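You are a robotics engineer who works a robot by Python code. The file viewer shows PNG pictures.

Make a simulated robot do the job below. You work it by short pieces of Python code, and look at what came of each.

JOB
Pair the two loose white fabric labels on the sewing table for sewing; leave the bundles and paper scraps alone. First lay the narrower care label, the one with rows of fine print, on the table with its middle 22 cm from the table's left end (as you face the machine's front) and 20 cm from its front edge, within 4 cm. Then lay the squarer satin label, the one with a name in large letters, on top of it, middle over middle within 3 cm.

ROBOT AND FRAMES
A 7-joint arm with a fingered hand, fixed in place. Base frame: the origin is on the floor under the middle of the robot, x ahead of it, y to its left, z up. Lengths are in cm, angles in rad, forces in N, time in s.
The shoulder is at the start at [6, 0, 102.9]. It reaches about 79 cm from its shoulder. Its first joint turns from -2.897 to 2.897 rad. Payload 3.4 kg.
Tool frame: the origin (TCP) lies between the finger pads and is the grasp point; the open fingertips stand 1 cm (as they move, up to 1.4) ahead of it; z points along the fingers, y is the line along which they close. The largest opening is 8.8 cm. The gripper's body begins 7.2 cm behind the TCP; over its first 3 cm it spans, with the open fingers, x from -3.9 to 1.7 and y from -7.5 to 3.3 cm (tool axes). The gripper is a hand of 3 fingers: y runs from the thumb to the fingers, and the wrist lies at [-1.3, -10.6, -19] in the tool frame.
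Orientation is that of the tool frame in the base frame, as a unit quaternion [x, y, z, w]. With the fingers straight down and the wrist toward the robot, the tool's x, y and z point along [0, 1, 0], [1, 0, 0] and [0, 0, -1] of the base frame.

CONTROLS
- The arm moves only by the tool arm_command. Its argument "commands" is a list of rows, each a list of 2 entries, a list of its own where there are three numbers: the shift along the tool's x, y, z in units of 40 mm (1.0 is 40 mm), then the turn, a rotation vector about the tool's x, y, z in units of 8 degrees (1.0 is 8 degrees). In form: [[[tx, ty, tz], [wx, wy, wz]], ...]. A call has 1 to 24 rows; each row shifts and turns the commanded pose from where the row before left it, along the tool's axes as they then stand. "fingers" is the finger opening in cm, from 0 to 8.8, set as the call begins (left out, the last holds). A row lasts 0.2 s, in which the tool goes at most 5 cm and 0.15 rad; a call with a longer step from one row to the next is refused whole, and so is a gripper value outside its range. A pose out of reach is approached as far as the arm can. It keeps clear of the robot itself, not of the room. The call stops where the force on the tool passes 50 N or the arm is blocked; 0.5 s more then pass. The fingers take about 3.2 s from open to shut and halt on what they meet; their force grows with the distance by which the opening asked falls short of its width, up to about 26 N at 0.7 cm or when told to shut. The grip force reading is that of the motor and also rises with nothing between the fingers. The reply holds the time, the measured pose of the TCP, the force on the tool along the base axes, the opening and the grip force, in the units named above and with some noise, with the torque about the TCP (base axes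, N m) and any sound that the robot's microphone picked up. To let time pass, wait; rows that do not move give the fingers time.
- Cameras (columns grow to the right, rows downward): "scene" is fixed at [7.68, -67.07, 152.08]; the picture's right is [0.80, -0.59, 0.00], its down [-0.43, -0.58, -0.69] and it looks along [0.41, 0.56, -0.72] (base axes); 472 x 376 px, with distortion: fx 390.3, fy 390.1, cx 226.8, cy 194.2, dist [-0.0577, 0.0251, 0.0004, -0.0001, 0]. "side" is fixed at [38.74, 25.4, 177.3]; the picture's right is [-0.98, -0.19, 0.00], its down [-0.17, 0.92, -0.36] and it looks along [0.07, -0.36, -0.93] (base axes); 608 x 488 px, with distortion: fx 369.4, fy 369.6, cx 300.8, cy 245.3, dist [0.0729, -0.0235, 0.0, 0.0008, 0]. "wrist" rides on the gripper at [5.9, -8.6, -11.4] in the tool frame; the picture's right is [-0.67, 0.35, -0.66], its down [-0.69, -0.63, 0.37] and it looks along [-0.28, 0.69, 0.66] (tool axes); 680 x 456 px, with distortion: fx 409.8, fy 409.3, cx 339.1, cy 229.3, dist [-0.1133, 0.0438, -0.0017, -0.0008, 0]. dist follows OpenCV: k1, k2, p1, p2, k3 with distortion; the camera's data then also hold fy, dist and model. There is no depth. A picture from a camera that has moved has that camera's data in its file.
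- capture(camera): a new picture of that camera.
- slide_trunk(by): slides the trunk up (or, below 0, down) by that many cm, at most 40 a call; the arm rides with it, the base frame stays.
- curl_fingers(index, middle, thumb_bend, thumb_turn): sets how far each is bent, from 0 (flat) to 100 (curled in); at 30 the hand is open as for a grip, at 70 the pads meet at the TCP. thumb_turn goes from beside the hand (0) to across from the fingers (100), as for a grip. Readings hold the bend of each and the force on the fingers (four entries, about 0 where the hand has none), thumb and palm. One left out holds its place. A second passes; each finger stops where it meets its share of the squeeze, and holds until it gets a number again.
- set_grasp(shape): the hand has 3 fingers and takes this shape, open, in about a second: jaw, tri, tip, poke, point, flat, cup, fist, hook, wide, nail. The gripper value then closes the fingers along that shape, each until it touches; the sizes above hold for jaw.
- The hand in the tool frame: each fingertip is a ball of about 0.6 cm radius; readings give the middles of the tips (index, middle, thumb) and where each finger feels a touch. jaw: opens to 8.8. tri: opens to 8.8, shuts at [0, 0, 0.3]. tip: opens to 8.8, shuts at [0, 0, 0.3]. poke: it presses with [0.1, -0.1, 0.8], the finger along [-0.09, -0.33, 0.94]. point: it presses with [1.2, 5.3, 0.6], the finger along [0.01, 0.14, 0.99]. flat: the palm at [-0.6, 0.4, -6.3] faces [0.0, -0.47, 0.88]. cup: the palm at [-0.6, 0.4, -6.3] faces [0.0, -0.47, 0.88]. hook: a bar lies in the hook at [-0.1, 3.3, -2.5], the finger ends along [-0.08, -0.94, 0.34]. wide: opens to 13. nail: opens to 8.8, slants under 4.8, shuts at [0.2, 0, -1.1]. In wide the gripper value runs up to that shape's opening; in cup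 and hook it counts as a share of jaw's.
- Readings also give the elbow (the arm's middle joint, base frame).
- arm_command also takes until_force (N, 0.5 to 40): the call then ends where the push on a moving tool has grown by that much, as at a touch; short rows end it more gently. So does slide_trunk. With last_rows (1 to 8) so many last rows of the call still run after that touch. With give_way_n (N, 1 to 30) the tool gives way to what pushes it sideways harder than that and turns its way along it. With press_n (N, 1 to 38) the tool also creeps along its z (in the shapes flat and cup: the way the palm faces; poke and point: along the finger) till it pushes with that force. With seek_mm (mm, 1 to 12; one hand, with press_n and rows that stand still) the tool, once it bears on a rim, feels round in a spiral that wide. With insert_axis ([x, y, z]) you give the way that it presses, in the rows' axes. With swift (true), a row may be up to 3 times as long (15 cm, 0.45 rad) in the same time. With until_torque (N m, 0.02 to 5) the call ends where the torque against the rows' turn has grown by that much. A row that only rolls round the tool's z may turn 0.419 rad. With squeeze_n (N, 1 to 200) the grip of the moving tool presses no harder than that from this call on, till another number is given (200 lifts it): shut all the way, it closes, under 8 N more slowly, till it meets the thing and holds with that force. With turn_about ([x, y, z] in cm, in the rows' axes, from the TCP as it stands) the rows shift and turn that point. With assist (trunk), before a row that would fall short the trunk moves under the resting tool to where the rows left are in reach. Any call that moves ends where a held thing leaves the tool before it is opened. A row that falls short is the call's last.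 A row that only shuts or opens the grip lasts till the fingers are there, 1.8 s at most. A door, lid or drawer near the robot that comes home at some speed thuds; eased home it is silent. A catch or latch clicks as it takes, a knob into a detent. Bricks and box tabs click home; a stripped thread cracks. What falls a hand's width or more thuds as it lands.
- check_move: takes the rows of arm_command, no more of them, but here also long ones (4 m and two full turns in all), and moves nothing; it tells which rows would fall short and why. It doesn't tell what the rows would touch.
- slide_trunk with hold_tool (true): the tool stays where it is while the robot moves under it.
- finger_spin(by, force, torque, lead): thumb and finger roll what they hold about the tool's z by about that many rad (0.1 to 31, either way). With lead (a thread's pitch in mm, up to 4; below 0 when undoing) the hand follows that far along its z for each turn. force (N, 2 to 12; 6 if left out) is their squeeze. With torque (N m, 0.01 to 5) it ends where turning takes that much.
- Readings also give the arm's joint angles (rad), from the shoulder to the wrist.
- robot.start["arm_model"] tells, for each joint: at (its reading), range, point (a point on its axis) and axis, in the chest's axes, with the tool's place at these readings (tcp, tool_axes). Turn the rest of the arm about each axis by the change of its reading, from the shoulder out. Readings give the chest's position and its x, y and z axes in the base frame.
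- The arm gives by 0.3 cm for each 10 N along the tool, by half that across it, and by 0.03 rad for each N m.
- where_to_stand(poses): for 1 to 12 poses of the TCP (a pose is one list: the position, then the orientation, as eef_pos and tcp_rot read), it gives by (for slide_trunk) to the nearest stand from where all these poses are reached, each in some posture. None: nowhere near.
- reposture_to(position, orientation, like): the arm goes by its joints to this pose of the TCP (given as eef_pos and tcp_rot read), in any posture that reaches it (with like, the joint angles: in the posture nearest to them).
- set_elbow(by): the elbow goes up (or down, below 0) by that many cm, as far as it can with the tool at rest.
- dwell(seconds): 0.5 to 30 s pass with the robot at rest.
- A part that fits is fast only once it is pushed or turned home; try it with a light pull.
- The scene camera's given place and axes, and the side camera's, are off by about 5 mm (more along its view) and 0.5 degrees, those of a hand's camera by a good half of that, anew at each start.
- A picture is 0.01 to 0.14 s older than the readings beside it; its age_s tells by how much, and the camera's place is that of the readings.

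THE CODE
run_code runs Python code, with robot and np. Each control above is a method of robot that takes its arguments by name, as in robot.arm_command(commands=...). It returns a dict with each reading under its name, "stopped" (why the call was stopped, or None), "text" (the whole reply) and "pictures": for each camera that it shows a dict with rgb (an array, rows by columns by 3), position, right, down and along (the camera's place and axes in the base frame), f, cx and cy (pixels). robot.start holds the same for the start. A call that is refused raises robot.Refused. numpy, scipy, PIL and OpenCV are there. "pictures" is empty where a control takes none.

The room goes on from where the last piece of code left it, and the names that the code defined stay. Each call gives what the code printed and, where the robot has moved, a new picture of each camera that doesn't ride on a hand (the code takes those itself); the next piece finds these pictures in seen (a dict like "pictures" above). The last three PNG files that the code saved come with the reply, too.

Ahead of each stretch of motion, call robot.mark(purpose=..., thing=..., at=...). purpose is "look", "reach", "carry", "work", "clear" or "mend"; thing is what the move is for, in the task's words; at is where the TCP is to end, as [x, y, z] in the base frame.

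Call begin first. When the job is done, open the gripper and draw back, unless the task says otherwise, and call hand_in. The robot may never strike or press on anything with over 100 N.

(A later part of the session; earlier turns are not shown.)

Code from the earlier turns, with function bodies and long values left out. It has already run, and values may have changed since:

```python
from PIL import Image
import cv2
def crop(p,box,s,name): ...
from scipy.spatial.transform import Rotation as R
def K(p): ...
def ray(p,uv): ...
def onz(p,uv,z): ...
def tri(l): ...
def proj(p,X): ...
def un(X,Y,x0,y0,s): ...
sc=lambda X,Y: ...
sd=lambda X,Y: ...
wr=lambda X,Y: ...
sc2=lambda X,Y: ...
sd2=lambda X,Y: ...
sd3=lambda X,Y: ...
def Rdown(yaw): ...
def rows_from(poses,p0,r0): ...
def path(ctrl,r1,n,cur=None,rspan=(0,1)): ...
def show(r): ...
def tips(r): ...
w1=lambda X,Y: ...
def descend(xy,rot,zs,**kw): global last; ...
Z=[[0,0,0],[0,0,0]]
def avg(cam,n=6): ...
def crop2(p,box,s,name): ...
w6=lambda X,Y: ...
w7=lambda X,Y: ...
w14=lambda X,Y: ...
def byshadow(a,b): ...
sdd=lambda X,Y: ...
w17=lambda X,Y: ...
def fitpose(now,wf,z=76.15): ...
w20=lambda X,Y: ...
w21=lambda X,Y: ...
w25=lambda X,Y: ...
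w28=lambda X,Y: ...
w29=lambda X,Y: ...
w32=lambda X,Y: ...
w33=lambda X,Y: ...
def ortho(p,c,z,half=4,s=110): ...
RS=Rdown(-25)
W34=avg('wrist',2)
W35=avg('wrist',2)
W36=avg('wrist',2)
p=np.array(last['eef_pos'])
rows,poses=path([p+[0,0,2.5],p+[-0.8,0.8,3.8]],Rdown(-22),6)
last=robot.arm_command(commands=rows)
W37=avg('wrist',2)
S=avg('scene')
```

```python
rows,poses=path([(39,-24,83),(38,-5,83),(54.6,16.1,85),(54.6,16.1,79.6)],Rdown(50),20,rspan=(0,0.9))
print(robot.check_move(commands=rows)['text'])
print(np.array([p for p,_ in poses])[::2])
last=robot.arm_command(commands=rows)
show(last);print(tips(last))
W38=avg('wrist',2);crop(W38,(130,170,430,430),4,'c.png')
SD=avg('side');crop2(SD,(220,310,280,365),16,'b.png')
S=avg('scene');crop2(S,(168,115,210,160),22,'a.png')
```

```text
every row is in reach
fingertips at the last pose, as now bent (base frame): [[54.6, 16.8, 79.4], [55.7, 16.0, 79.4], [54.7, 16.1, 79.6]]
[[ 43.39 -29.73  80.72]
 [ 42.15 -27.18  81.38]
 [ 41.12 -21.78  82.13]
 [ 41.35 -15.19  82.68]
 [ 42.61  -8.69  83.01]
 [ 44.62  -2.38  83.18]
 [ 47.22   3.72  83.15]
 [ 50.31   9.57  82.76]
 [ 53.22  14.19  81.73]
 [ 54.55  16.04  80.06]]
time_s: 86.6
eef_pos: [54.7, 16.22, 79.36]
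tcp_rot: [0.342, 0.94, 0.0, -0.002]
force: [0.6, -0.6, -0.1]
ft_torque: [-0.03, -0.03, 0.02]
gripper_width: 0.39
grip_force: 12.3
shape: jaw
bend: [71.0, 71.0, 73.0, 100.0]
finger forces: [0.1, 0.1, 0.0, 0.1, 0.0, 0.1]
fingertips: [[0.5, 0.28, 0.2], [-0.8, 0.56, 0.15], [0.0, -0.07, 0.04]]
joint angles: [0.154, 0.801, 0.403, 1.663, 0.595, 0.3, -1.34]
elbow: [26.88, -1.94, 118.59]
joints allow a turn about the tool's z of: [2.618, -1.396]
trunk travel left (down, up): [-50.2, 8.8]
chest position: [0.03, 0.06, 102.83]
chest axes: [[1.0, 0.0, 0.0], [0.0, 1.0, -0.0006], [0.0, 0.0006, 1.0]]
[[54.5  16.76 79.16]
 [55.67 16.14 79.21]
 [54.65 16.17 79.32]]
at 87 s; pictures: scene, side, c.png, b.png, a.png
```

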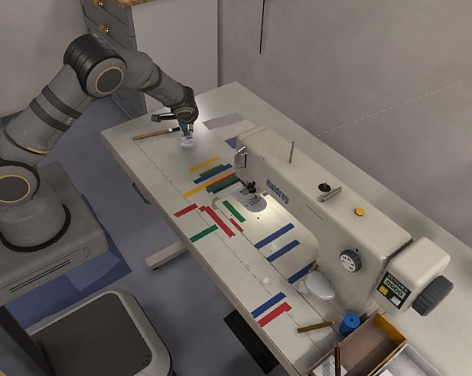

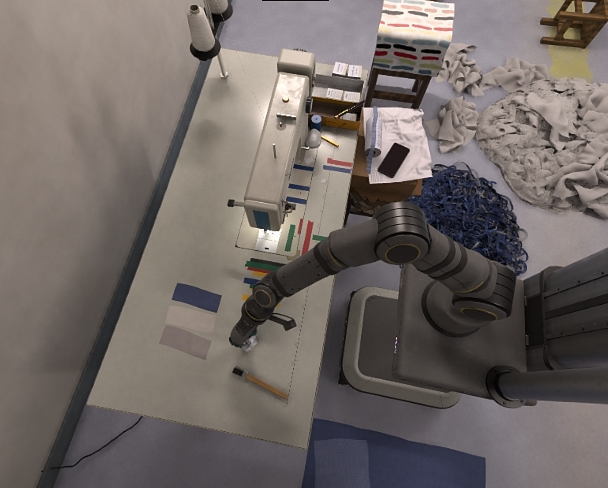

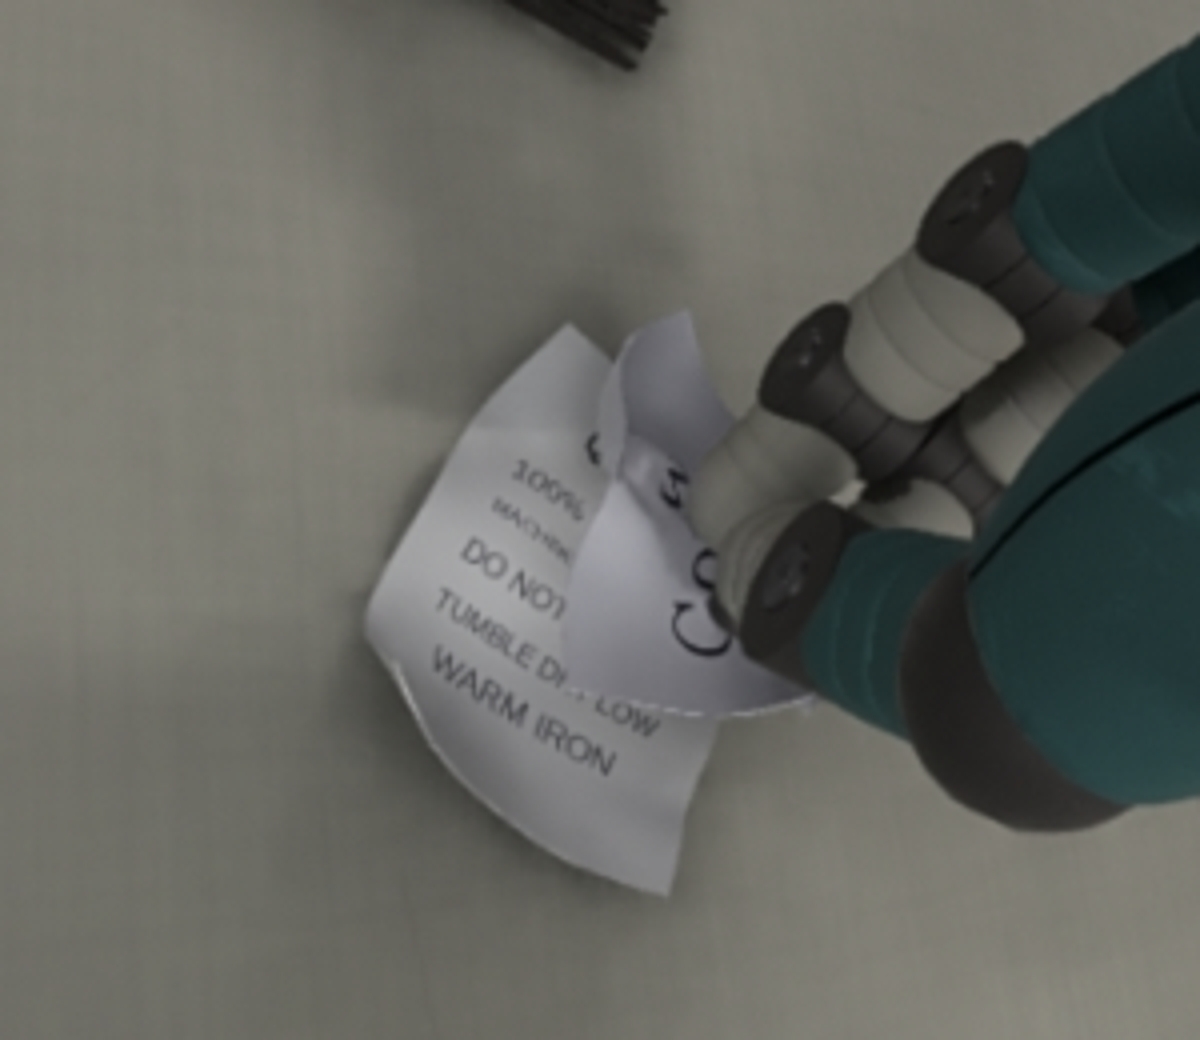

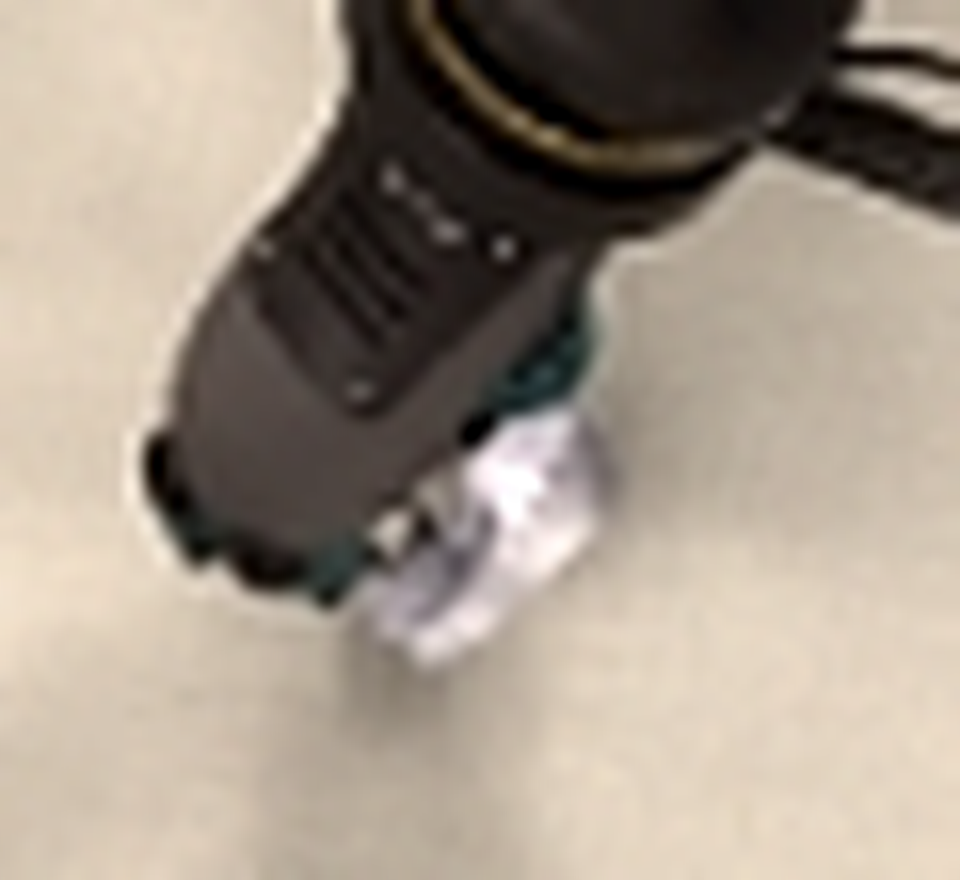

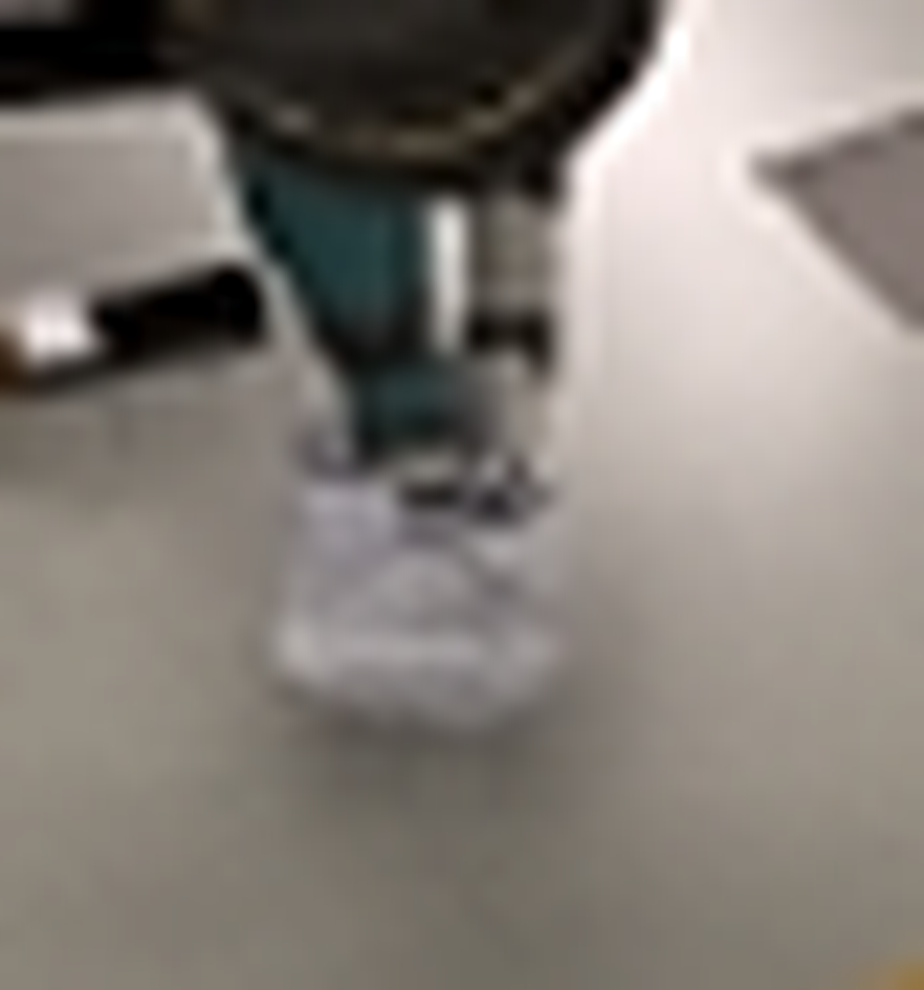

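```python
RP=Rdown(52)
descend((54.7,16.25),RP,[78.95,78.5,78.1,77.75,77.5,77.3,77.18,77.08],until_force=1.5)
show(last);print(tips(last))
W39=avg('wrist',2);crop(W39,(170,170,470,430),4,'c.png')
```

```text
time_s: 88.6
eef_pos: [54.72, 16.25, 77.28]
tcp_rot: [0.324, 0.946, 0.0, -0.002]
force: [-0.5, 0.5, 0.5]
ft_torque: [-0.02, -0.02, 0.0]
gripper_width: 0.39
grip_force: 12.3
shape: jaw
bend: [71.0, 71.0, 73.0, 100.0]
finger forces: [0.0, 0.1, 0.0, 0.0, 0.0, 0.1]
fingertips: [[0.5, 0.28, 0.2], [-0.8, 0.56, 0.15], [0.0, -0.07, 0.04]]
joint angles: [0.173, 0.876, 0.426, 1.628, 0.576, 0.295, -1.393]
elbow: [28.03, -2.51, 117.07]
joints allow a turn about the tool's z of: [0.698, -1.222]
trunk travel left (down, up): [-50.2, 8.8]
chest position: [0.03, 0.06, 102.83]
chest axes: [[1.0, 0.0, 0.0], [0.0, 1.0, -0.0006], [0.0, 0.0006, 1.0]]
[[54.5  16.78 77.08]
 [55.69 16.2  77.13]
 [54.68 16.19 77.24]]
at 89 s; pictures: scene, side, c.png
```

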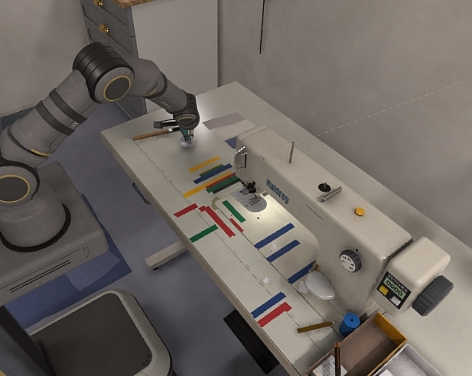

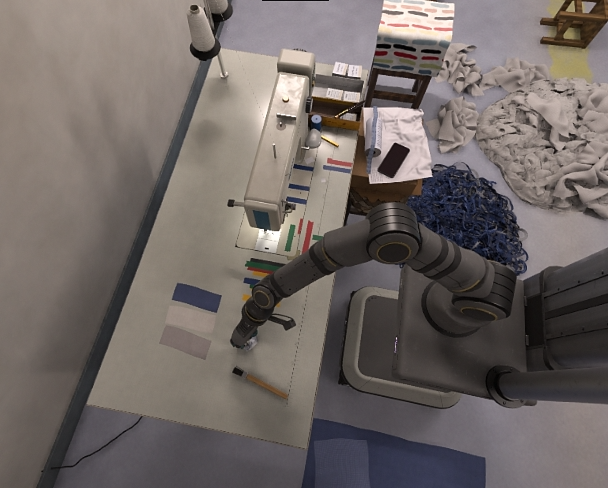

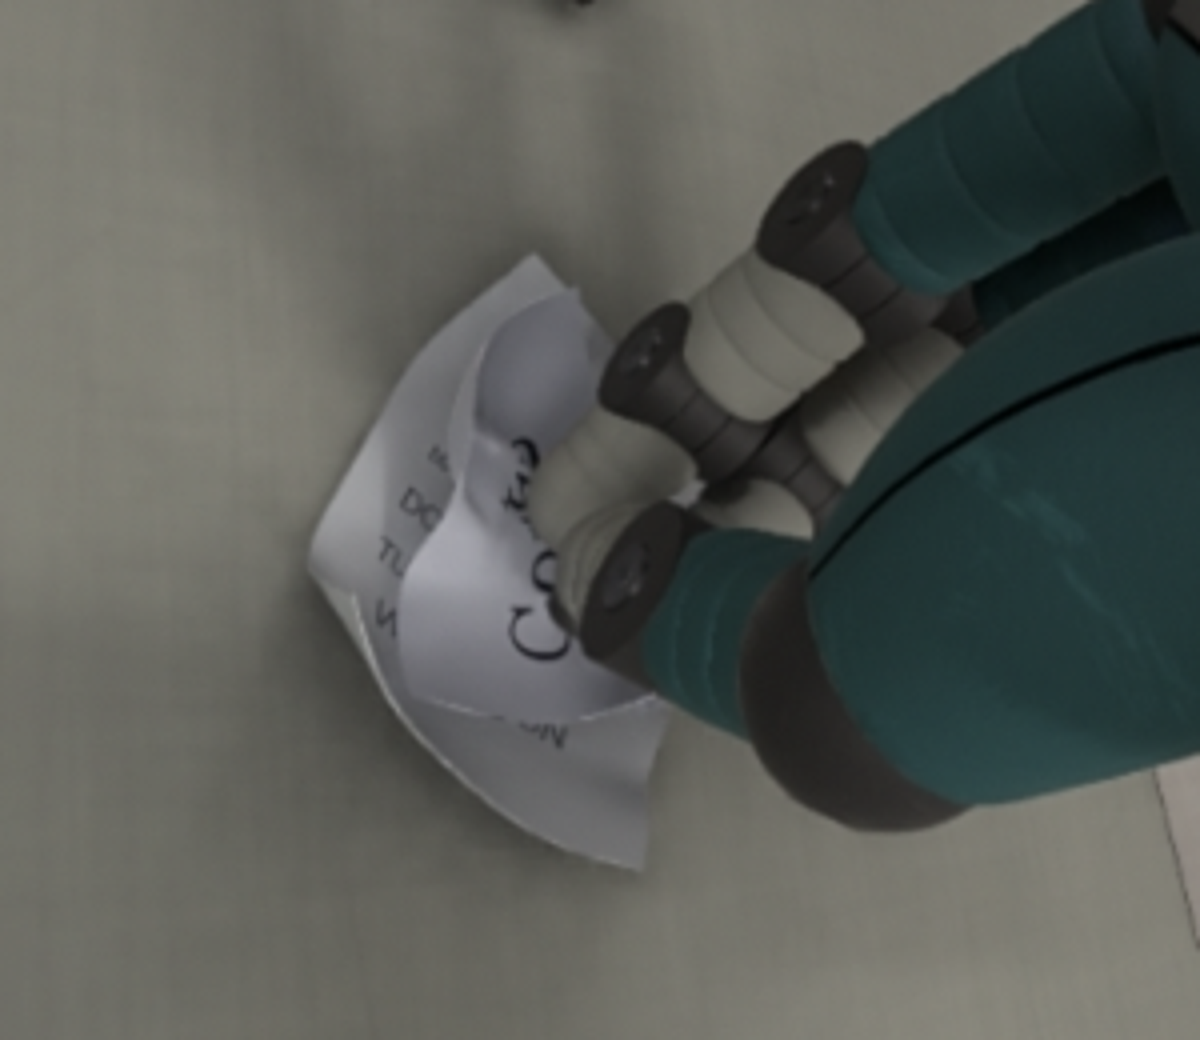

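```python
robot.mark(purpose='clear',thing='satin label',at=[54.7,16.25,77.12])
last=robot.arm_command(commands=[[[0,0,0.04],[0,0,0]]]+[Z]*4,fingers=2.4)
show(last);print(tips(last))
W40=avg('wrist',2);crop(W40,(170,170,470,430),4,'c.png')
```

```text
time_s: 89.7
eef_pos: [54.92, 16.19, 77.2]
tcp_rot: [0.324, 0.946, 0.0, -0.002]
force: [-0.5, -1.3, 0.7]
mean force: [-0.01, 0.27, 0.09]
ft_torque: [0.01, 0.02, -0.03]
gripper_width: 2.27
grip_force: 0.3
shape: jaw
bend: [59.0, 59.0, 60.0, 100.0]
finger forces: [0.0, 0.0, 0.1, 0.0, 0.0, 0.0]
fingertips: [[0.47, 1.76, 0.32], [-0.8, 1.85, 0.25], [0.02, -1.81, 0.34]]
joint angles: [0.173, 0.883, 0.426, 1.621, 0.576, 0.293, -1.395]
elbow: [28.14, -2.36, 116.99]
joints allow a turn about the tool's z of: [0.698, -1.222]
trunk travel left (down, up): [-50.2, 8.8]
chest position: [0.03, 0.06, 102.83]
chest axes: [[1.0, 0.0, 0.0], [0.0, 1.0, -0.0006], [0.0, 0.0006, 1.0]]
[[55.63 17.87 76.88]
 [56.69 17.16 76.94]
 [53.79 14.77 76.86]]
at 90 s; pictures: scene, side, c.png
```

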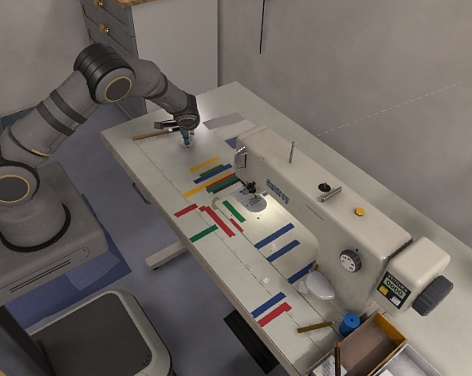

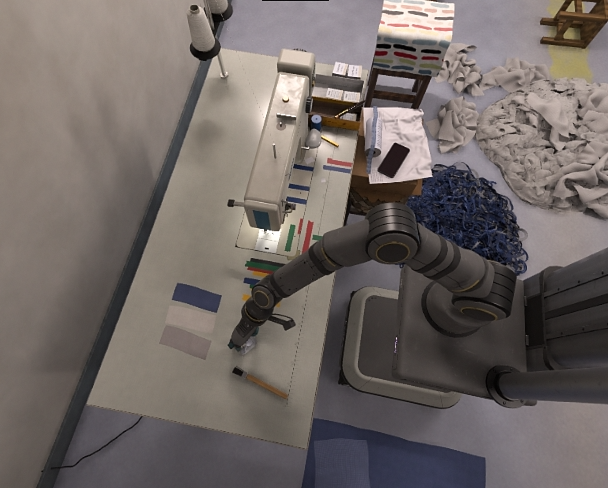

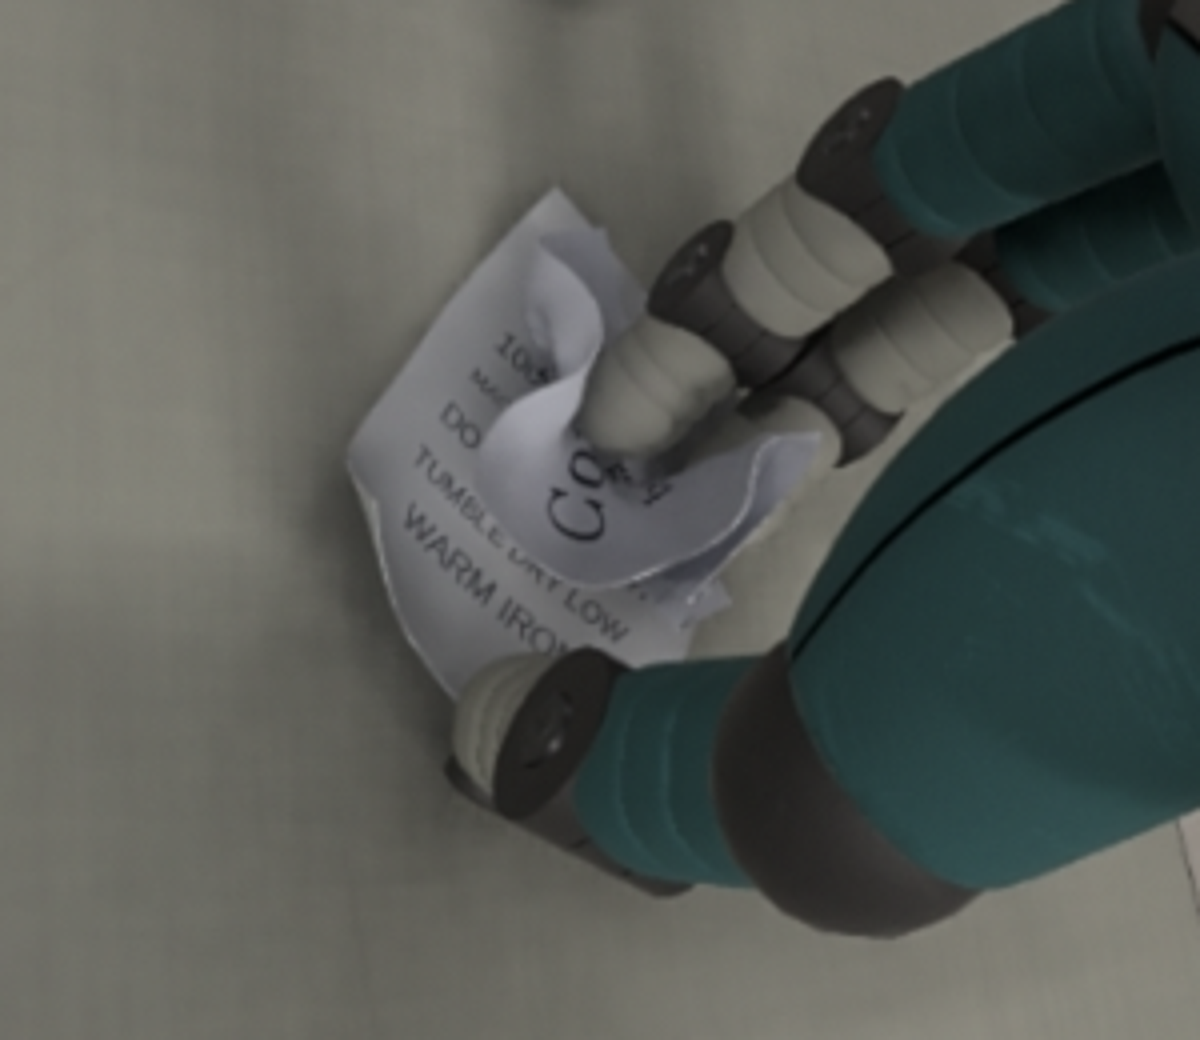

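```python
robot.mark(purpose='clear',thing='satin label',at=[55.6,16.6,80.2])
p=np.array(last['eef_pos'])
rows,poses=path([p+[0.1,0.15,1.8],(55.6,16.6,80.2)],RP,7)
last=robot.arm_command(commands=rows)
show(last);print(tips(last))
W41=avg('wrist',4);crop(W41,(130,170,430,430),4,'c.png')
SD=avg('side');crop2(SD,(215,315,275,370),16,'b.png')
S=avg('scene');crop2(S,(168,115,210,160),22,'a.png')
```

```text
time_s: 91.5
eef_pos: [55.39, 16.51, 80.21]
tcp_rot: [0.327, 0.945, -0.002, 0.003]
force: [0.2, -0.1, -0.1]
ft_torque: [-0.01, 0.01, 0.01]
gripper_width: 2.23
grip_force: 0.2
shape: jaw
bend: [59.0, 59.0, 60.0, 100.0]
finger forces: [0.0, 0.0, 0.0, 0.0, 0.1, 0.0]
fingertips: [[0.47, 1.76, 0.32], [-0.8, 1.85, 0.25], [0.02, -1.81, 0.34]]
joint angles: [0.126, 0.803, 0.382, 1.62, 0.564, 0.342, -1.318]
elbow: [26.82, -1.53, 118.82]
joints allow a turn about the tool's z of: [2.618, -1.222]
trunk travel left (down, up): [-50.2, 8.8]
chest position: [0.03, 0.07, 102.83]
chest axes: [[1.0, 0.0, 0.0], [0.0, 1.0, -0.0007], [0.0, 0.0007, 1.0]]
[[56.11 18.18 79.88]
 [57.16 17.47 79.96]
 [54.26 15.1  79.87]]
at 92 s; pictures: scene, side, c.png, b.png, a.png
```

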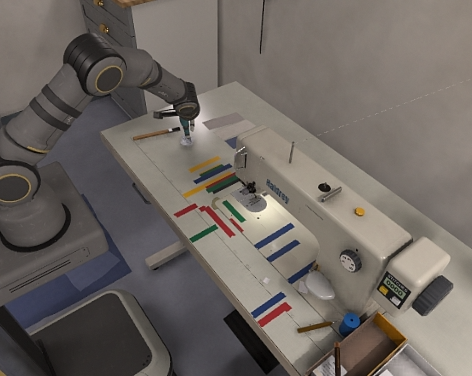

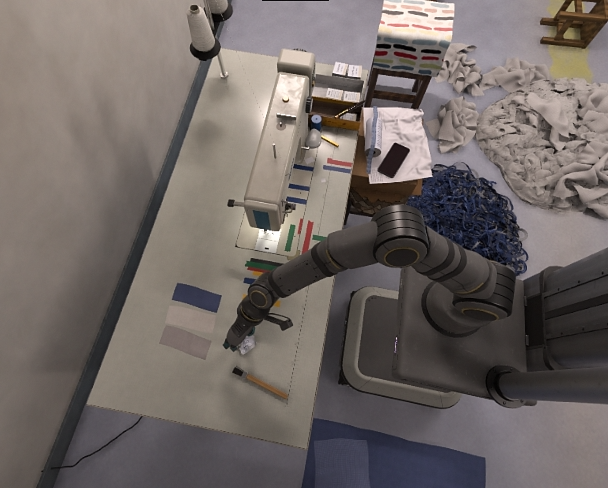

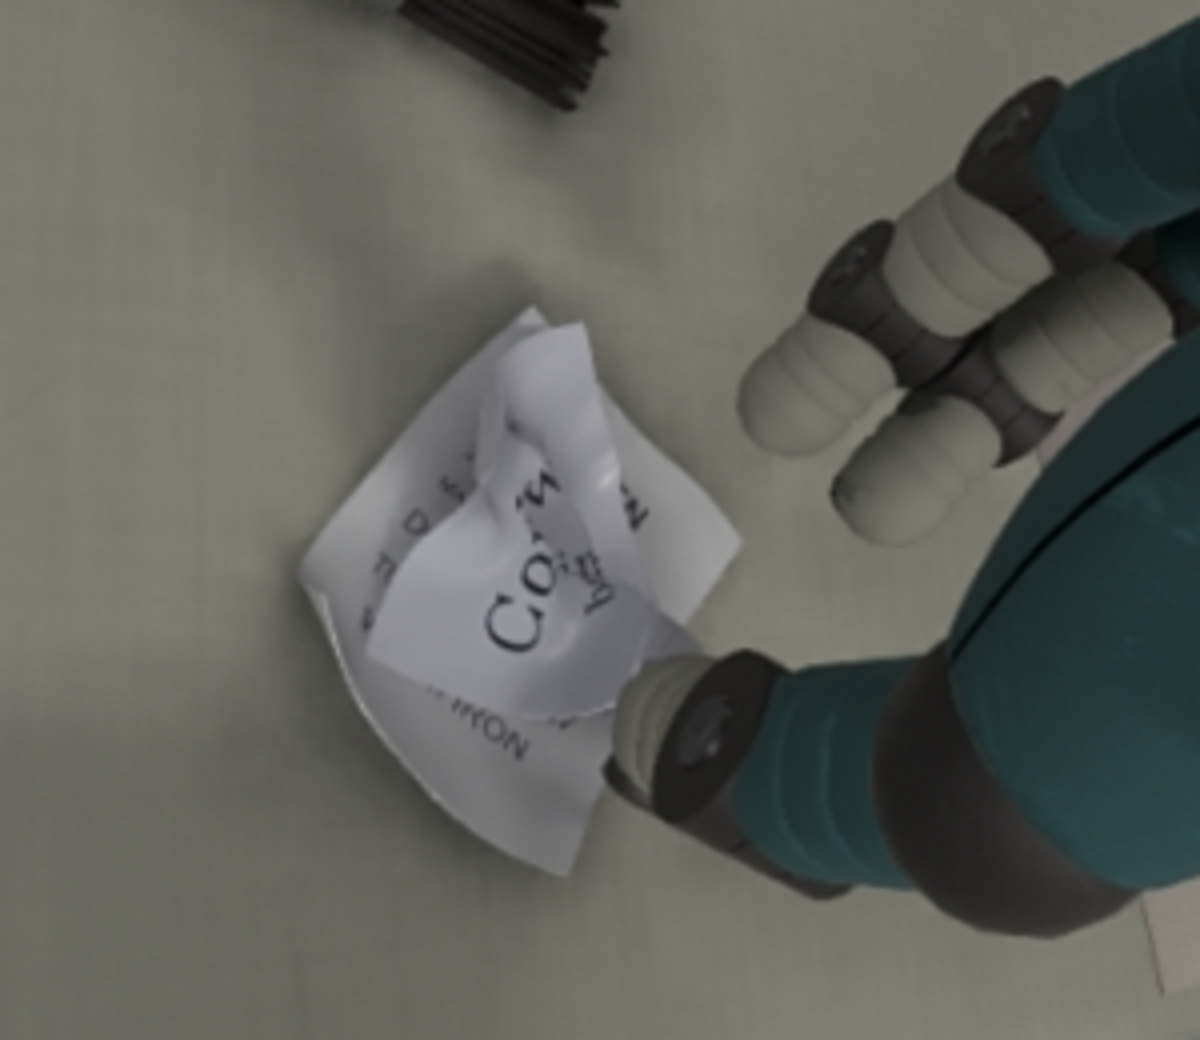

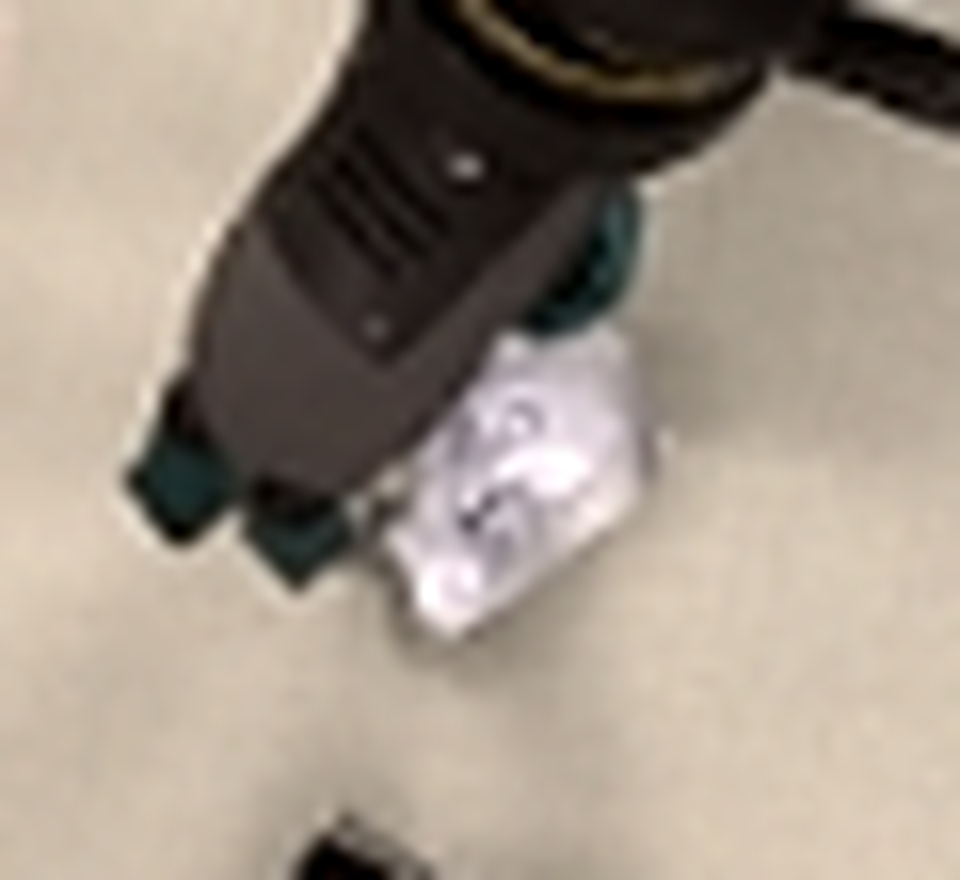

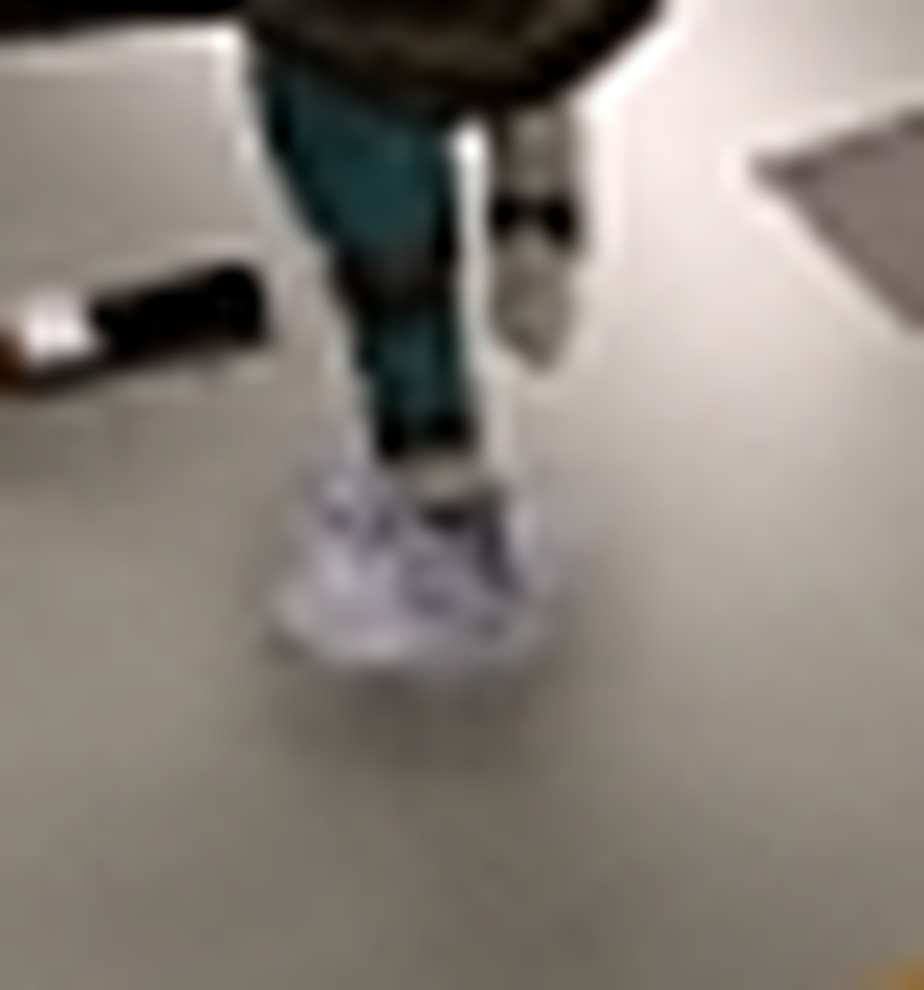

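```python
w41=lambda X,Y:(W41,un(X,Y,130,170,4))
crop2(W41,(195,235,335,395),7,'c.png')
sd4=lambda X,Y:(SD,un(X,Y,215,315,16))
now={'D':(415,523),'T':(383,565),'Nir':(518,746)}
print(fitpose(now,w41,76.3))
for n,a in [('careFL',(533,305)),('careFR',(742,541)),('careNR',(567,878)),('sTL',(366,655)),('sTR',(582,322)),('C',(514,625)),('n',(540,490)),('b',(597,600)),('edge',(615,470)),('edge2',(650,600)),('r',(700,645)),('crest',(478,492))]:
    print(n,[onz(*w41(*a),z) for z in (76.3,76.8,77.3,77.8)])
def ortho2(p,c,z,half=4,s=90,lo=None,hi=None):
    g=np.linspace(-half,half,2*half*s)
    X,Y=np.meshgrid(c[0]+g,c[1]-g)
    uv=proj(p,np.c_[X.ravel(),Y.ravel(),np.full(X.size,z)]).reshape(X.shape+(2,)).astype(np.float32)
    im=cv2.remap(p['rgb'],uv[...,0],uv[...,1],cv2.INTER_LANCZOS4).astype(float)
    lo,hi=np.percentile(im,[12,99.9]);im=np.clip((im-lo)/(hi-lo)*255,0,255).astype(np.uint8)
    for k in range(-half,half+1):
        cv2.putText(im,str(c[0]+k),((k+half)*s,15),0,.5,(255,0,0),1);cv2.putText(im,str(c[1]-k),(0,(k+half)*s),0,.5,(255,0,0),1)
        for j in range(-half,half+1): cv2.circle(im,((k+half)*s,(j+half)*s),2,(255,0,0),-1)
    return im
Image.fromarray(np.hstack([ortho2(W41,(55,17),76.7),ortho2(SD,(55,17),76.7)])).save('a.png')
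```

```text
(array([54.76, 17.03]), np.float64(51.128402550612684), [array([54.81, 20.28]), array([57.93, 17.82]), array([54.7 , 13.78]), array([51.61, 16.23])], np.float64(0.012026771899106503))
careFL [array([55.28, 20.33, 76.3 ]), array([54.95, 20.11, 76.8 ]), array([54.62, 19.89, 77.3 ]), array([54.29, 19.67, 77.8 ])]
careFR [array([58.01, 17.63, 76.3 ]), array([57.59, 17.5 , 76.8 ]), array([57.17, 17.37, 77.3 ]), array([56.75, 17.23, 77.8 ])]
careNR [array([55.12, 13.97, 76.3 ]), array([54.8 , 13.96, 76.8 ]), array([54.47, 13.95, 77.3 ]), array([54.15, 13.93, 77.8 ])]
sTL [array([52.99, 16.3 , 76.3 ]), array([52.73, 16.21, 76.8 ]), array([52.48, 16.12, 77.3 ]), array([52.23, 16.03, 77.8 ])]
sTR [array([55.95, 20.21, 76.3 ]), array([55.6 , 19.99, 76.8 ]), array([55.25, 19.77, 77.3 ]), array([54.89, 19.56, 77.8 ])]
C [array([54.72, 16.61, 76.3 ]), array([54.41, 16.51, 76.8 ]), array([54.1 , 16.41, 77.3 ]), array([53.79, 16.31, 77.8 ])]
n [array([55.18, 18.12, 76.3 ]), array([54.86, 17.97, 76.8 ]), array([54.53, 17.82, 77.3 ]), array([54.2 , 17.67, 77.8 ])]
b [array([55.81, 16.89, 76.3 ]), array([55.47, 16.78, 76.8 ]), array([55.12, 16.67, 77.3 ]), array([54.77, 16.56, 77.8 ])]
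edge [array([56.23, 18.41, 76.3 ]), array([55.87, 18.25, 76.8 ]), array([55.51, 18.1 , 77.3 ]), array([55.15, 17.94, 77.8 ])]
edge2 [array([56.54, 16.89, 76.3 ]), array([56.17, 16.79, 76.8 ]), array([55.8 , 16.68, 77.3 ]), array([55.43, 16.57, 77.8 ])]
r [array([57.19, 16.37, 76.3 ]), array([56.8 , 16.28, 76.8 ]), array([56.4 , 16.19, 77.3 ]), array([56.01, 16.1 , 77.8 ])]
crest [array([54.39, 18.05, 76.3 ]), array([54.09, 17.9 , 76.8 ]), array([53.79, 17.76, 77.3 ]), array([53.49, 17.61, 77.8 ])]
at 92 s; pictures: c.png, a.png
```

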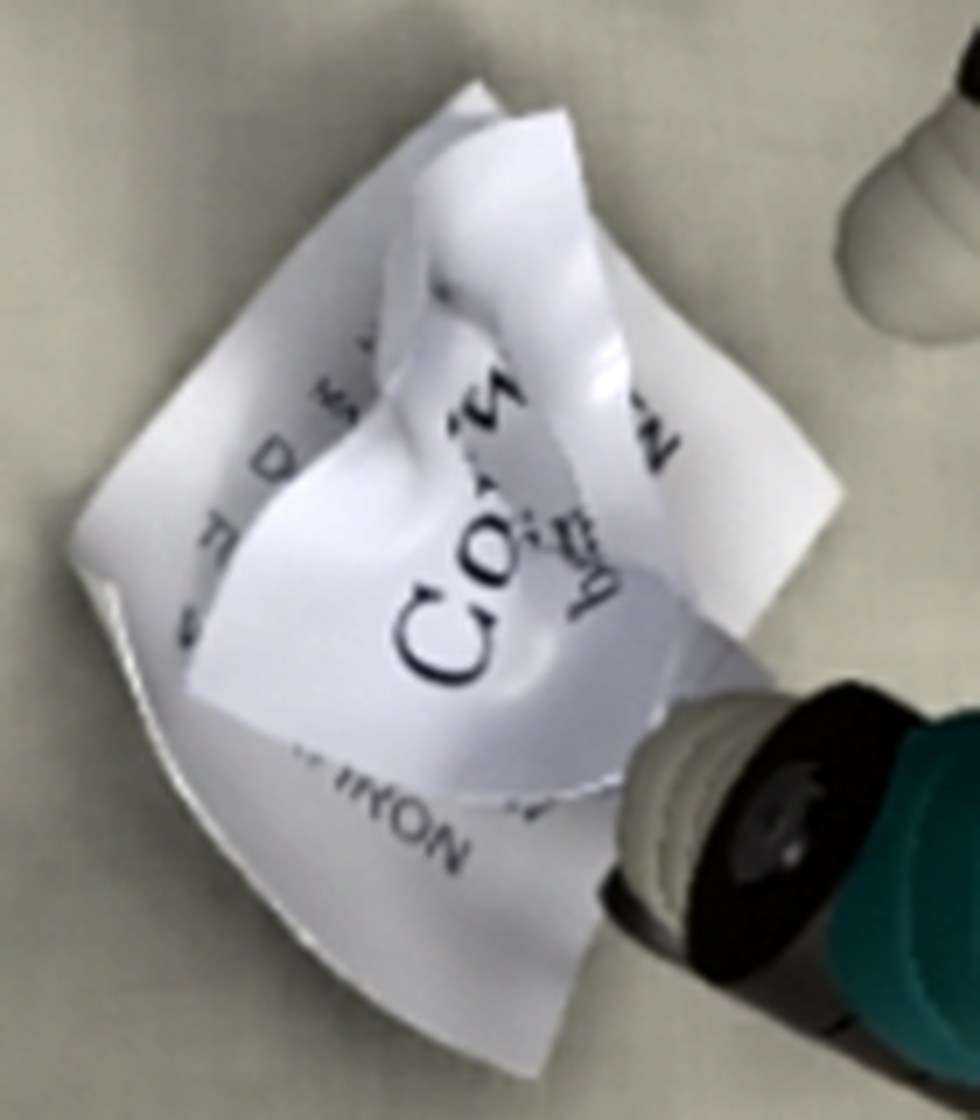

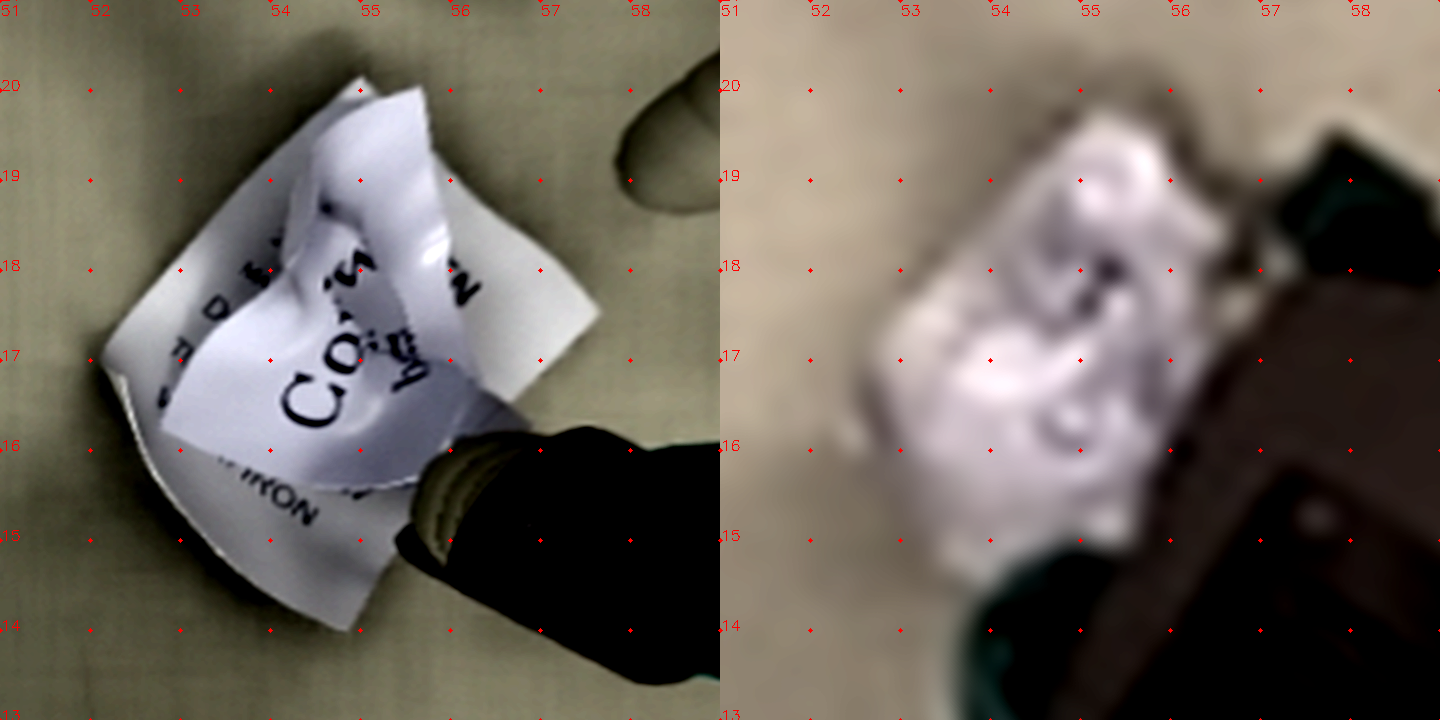

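```python
robot.mark(purpose='mend',thing='satin label',at=[54.95,16.9,77.2])
last=robot.curl_fingers(index=70,middle=70,thumb_bend=69)
RM=Rdown(68)*R.from_euler('x',2,degrees=True)
rows,poses=path([(55.05,16.9,79.7)],RM,5)
last=robot.arm_command(commands=rows)
show(last);print(tips(last))
W42=avg('wrist',4);crop(W42,(130,170,430,430),4,'c.png')
Image.fromarray(np.hstack([ortho2(W41,(55,17),76.7),ortho2(W42,(55,17),76.7)])).save('a.png')
```

```text
time_s: 94.3
eef_pos: [55.09, 16.89, 79.71]
tcp_rot: [0.19, 0.982, -0.017, -0.003]
force: [-0.4, -0.3, 0.3]
ft_torque: [0.0, 0.02, 0.01]
gripper_width: 0.01
grip_force: 0.1
shape: fingers
bend: [70.0, 70.0, 68.0, 100.0]
finger forces: [0.0, 0.1, 0.1, 0.0, 0.1, 0.0]
fingertips: [[0.51, 0.54, 0.32], [-0.81, 0.59, 0.25], [0.1, -0.83, 0.19]]
joint angles: [0.126, 0.892, 0.393, 1.463, 0.443, 0.578, -1.447]
elbow: [28.14, -1.32, 116.74]
joints allow a turn about the tool's z of: [2.793, -0.873]
trunk travel left (down, up): [-50.2, 8.8]
chest position: [0.04, 0.06, 102.83]
chest axes: [[1.0, 0.0, -0.0001], [0.0, 1.0, -0.0006], [0.0001, 0.0006, 1.0]]
[[54.81 17.57 79.37]
 [56.06 17.13 79.44]
 [54.69 16.15 79.55]]
at 94 s; pictures: scene, side, c.png, a.png
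```

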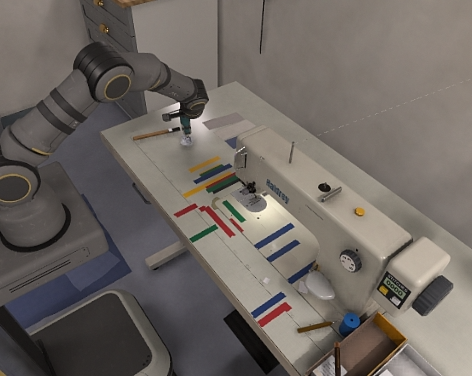

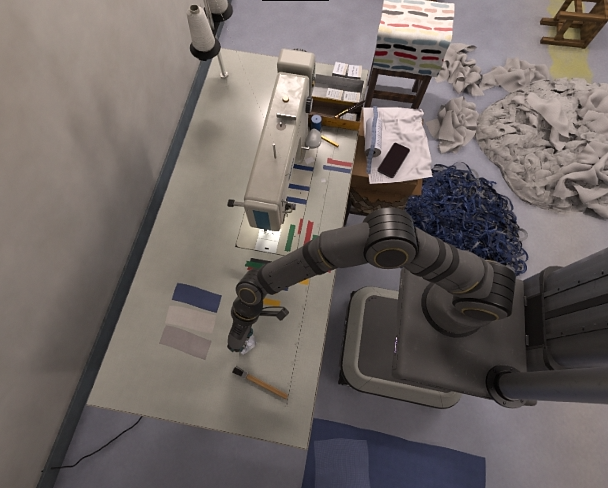

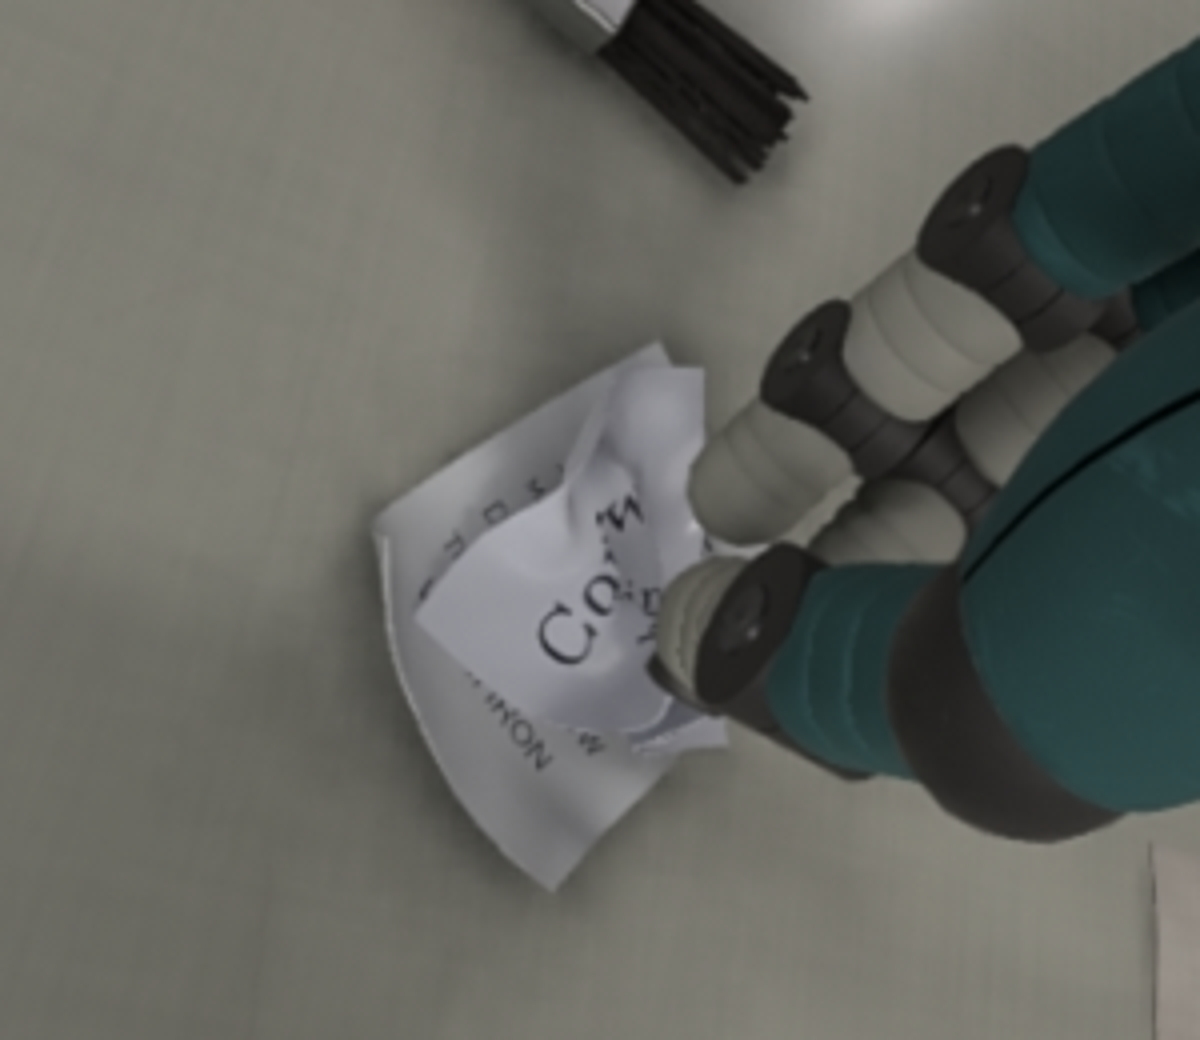

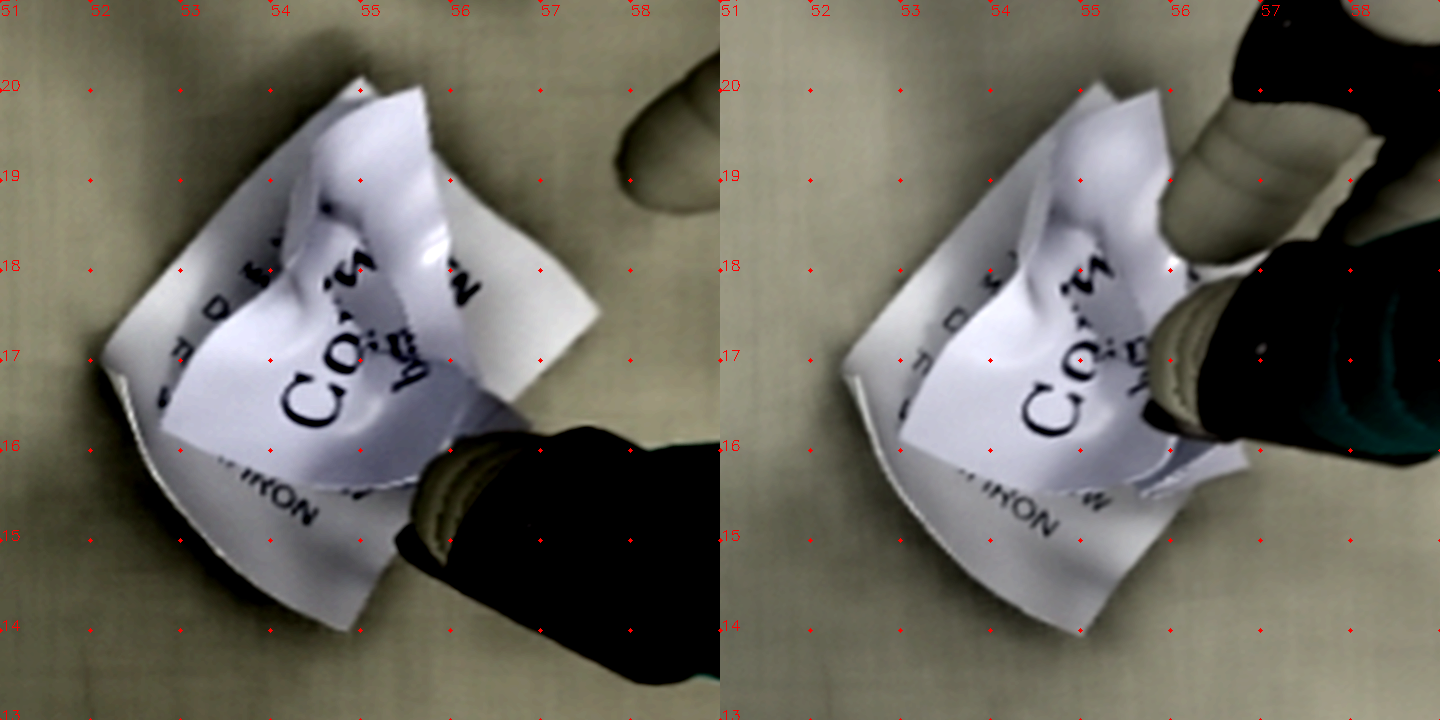

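```python
descend((55.2,17.05),RM,[79.2,78.7,78.25,77.85,77.55,77.35,77.2],until_force=2)
last=robot.arm_command(commands=[Z]*4,press_n=3)
show(last);print(tips(last))
W43=avg('wrist',2);crop(W43,(170,196,470,456),4,'a.png')
last=robot.curl_fingers(thumb_bend=52)
show(last);print(tips(last))
W44=avg('wrist',2);crop(W44,(170,196,470,456),4,'b.png')
```

```text
time_s: 97.0
eef_pos: [55.09, 17.29, 77.16]
tcp_rot: [0.191, 0.981, -0.016, -0.003]
force: [0.4, 0.6, 2.8]
mean force: [0.4, 0.06, 1.89]
ft_torque: [0.01, 0.0, 0.0]
gripper_width: 0.01
grip_force: 0.1
shape: fingers
bend: [70.0, 70.0, 68.0, 100.0]
finger forces: [0.0, 0.1, 0.0, 0.0, 0.1, 0.0]
fingertips: [[0.54, 0.52, 0.31], [-0.81, 0.59, 0.25], [0.1, -0.83, 0.19]]
joint angles: [0.124, 0.965, 0.4, 1.438, 0.44, 0.534, -1.473]
elbow: [29.3, -1.63, 115.33]
joints allow a turn about the tool's z of: [2.793, -0.873]
trunk travel left (down, up): [-50.2, 8.8]
chest position: [0.02, 0.06, 102.83]
chest axes: [[1.0, 0.0, 0.0001], [0.0, 1.0, -0.0006], [-0.0001, 0.0006, 1.0]]
[[54.78 17.96 76.83]
 [56.06 17.53 76.89]
 [54.68 16.55 77.  ]]
time_s: 98.1
eef_pos: [55.08, 17.29, 77.16]
tcp_rot: [0.191, 0.981, -0.016, -0.003]
force: [0.6, -0.4, 2.5]
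mean force: [0.42, 0.08, 2.93]
ft_torque: [0.04, 0.0, 0.0]
gripper_width: 1.75
grip_force: 0.1
shape: fingers
bend: [70.0, 70.0, 60.0, 100.0]
finger forces: [0.0, 0.0, 0.0, 0.0, 0.1, 0.0]
fingertips: [[0.54, 0.52, 0.31], [-0.81, 0.59, 0.25], [-0.12, -2.67, 0.39]]
joint angles: [0.124, 0.965, 0.4, 1.438, 0.44, 0.534, -1.473]
elbow: [29.3, -1.63, 115.33]
trunk travel left (down, up): [-50.2, 8.8]
chest position: [0.02, 0.06, 102.83]
chest axes: [[1.0, 0.0, 0.0001], [0.0, 1.0, -0.0006], [-0.0001, 0.0006, 1.0]]
[[54.77 17.96 76.83]
 [56.05 17.53 76.89]
 [54.19 14.76 76.86]]
at 98 s; pictures: scene, side, a.png, b.png
```

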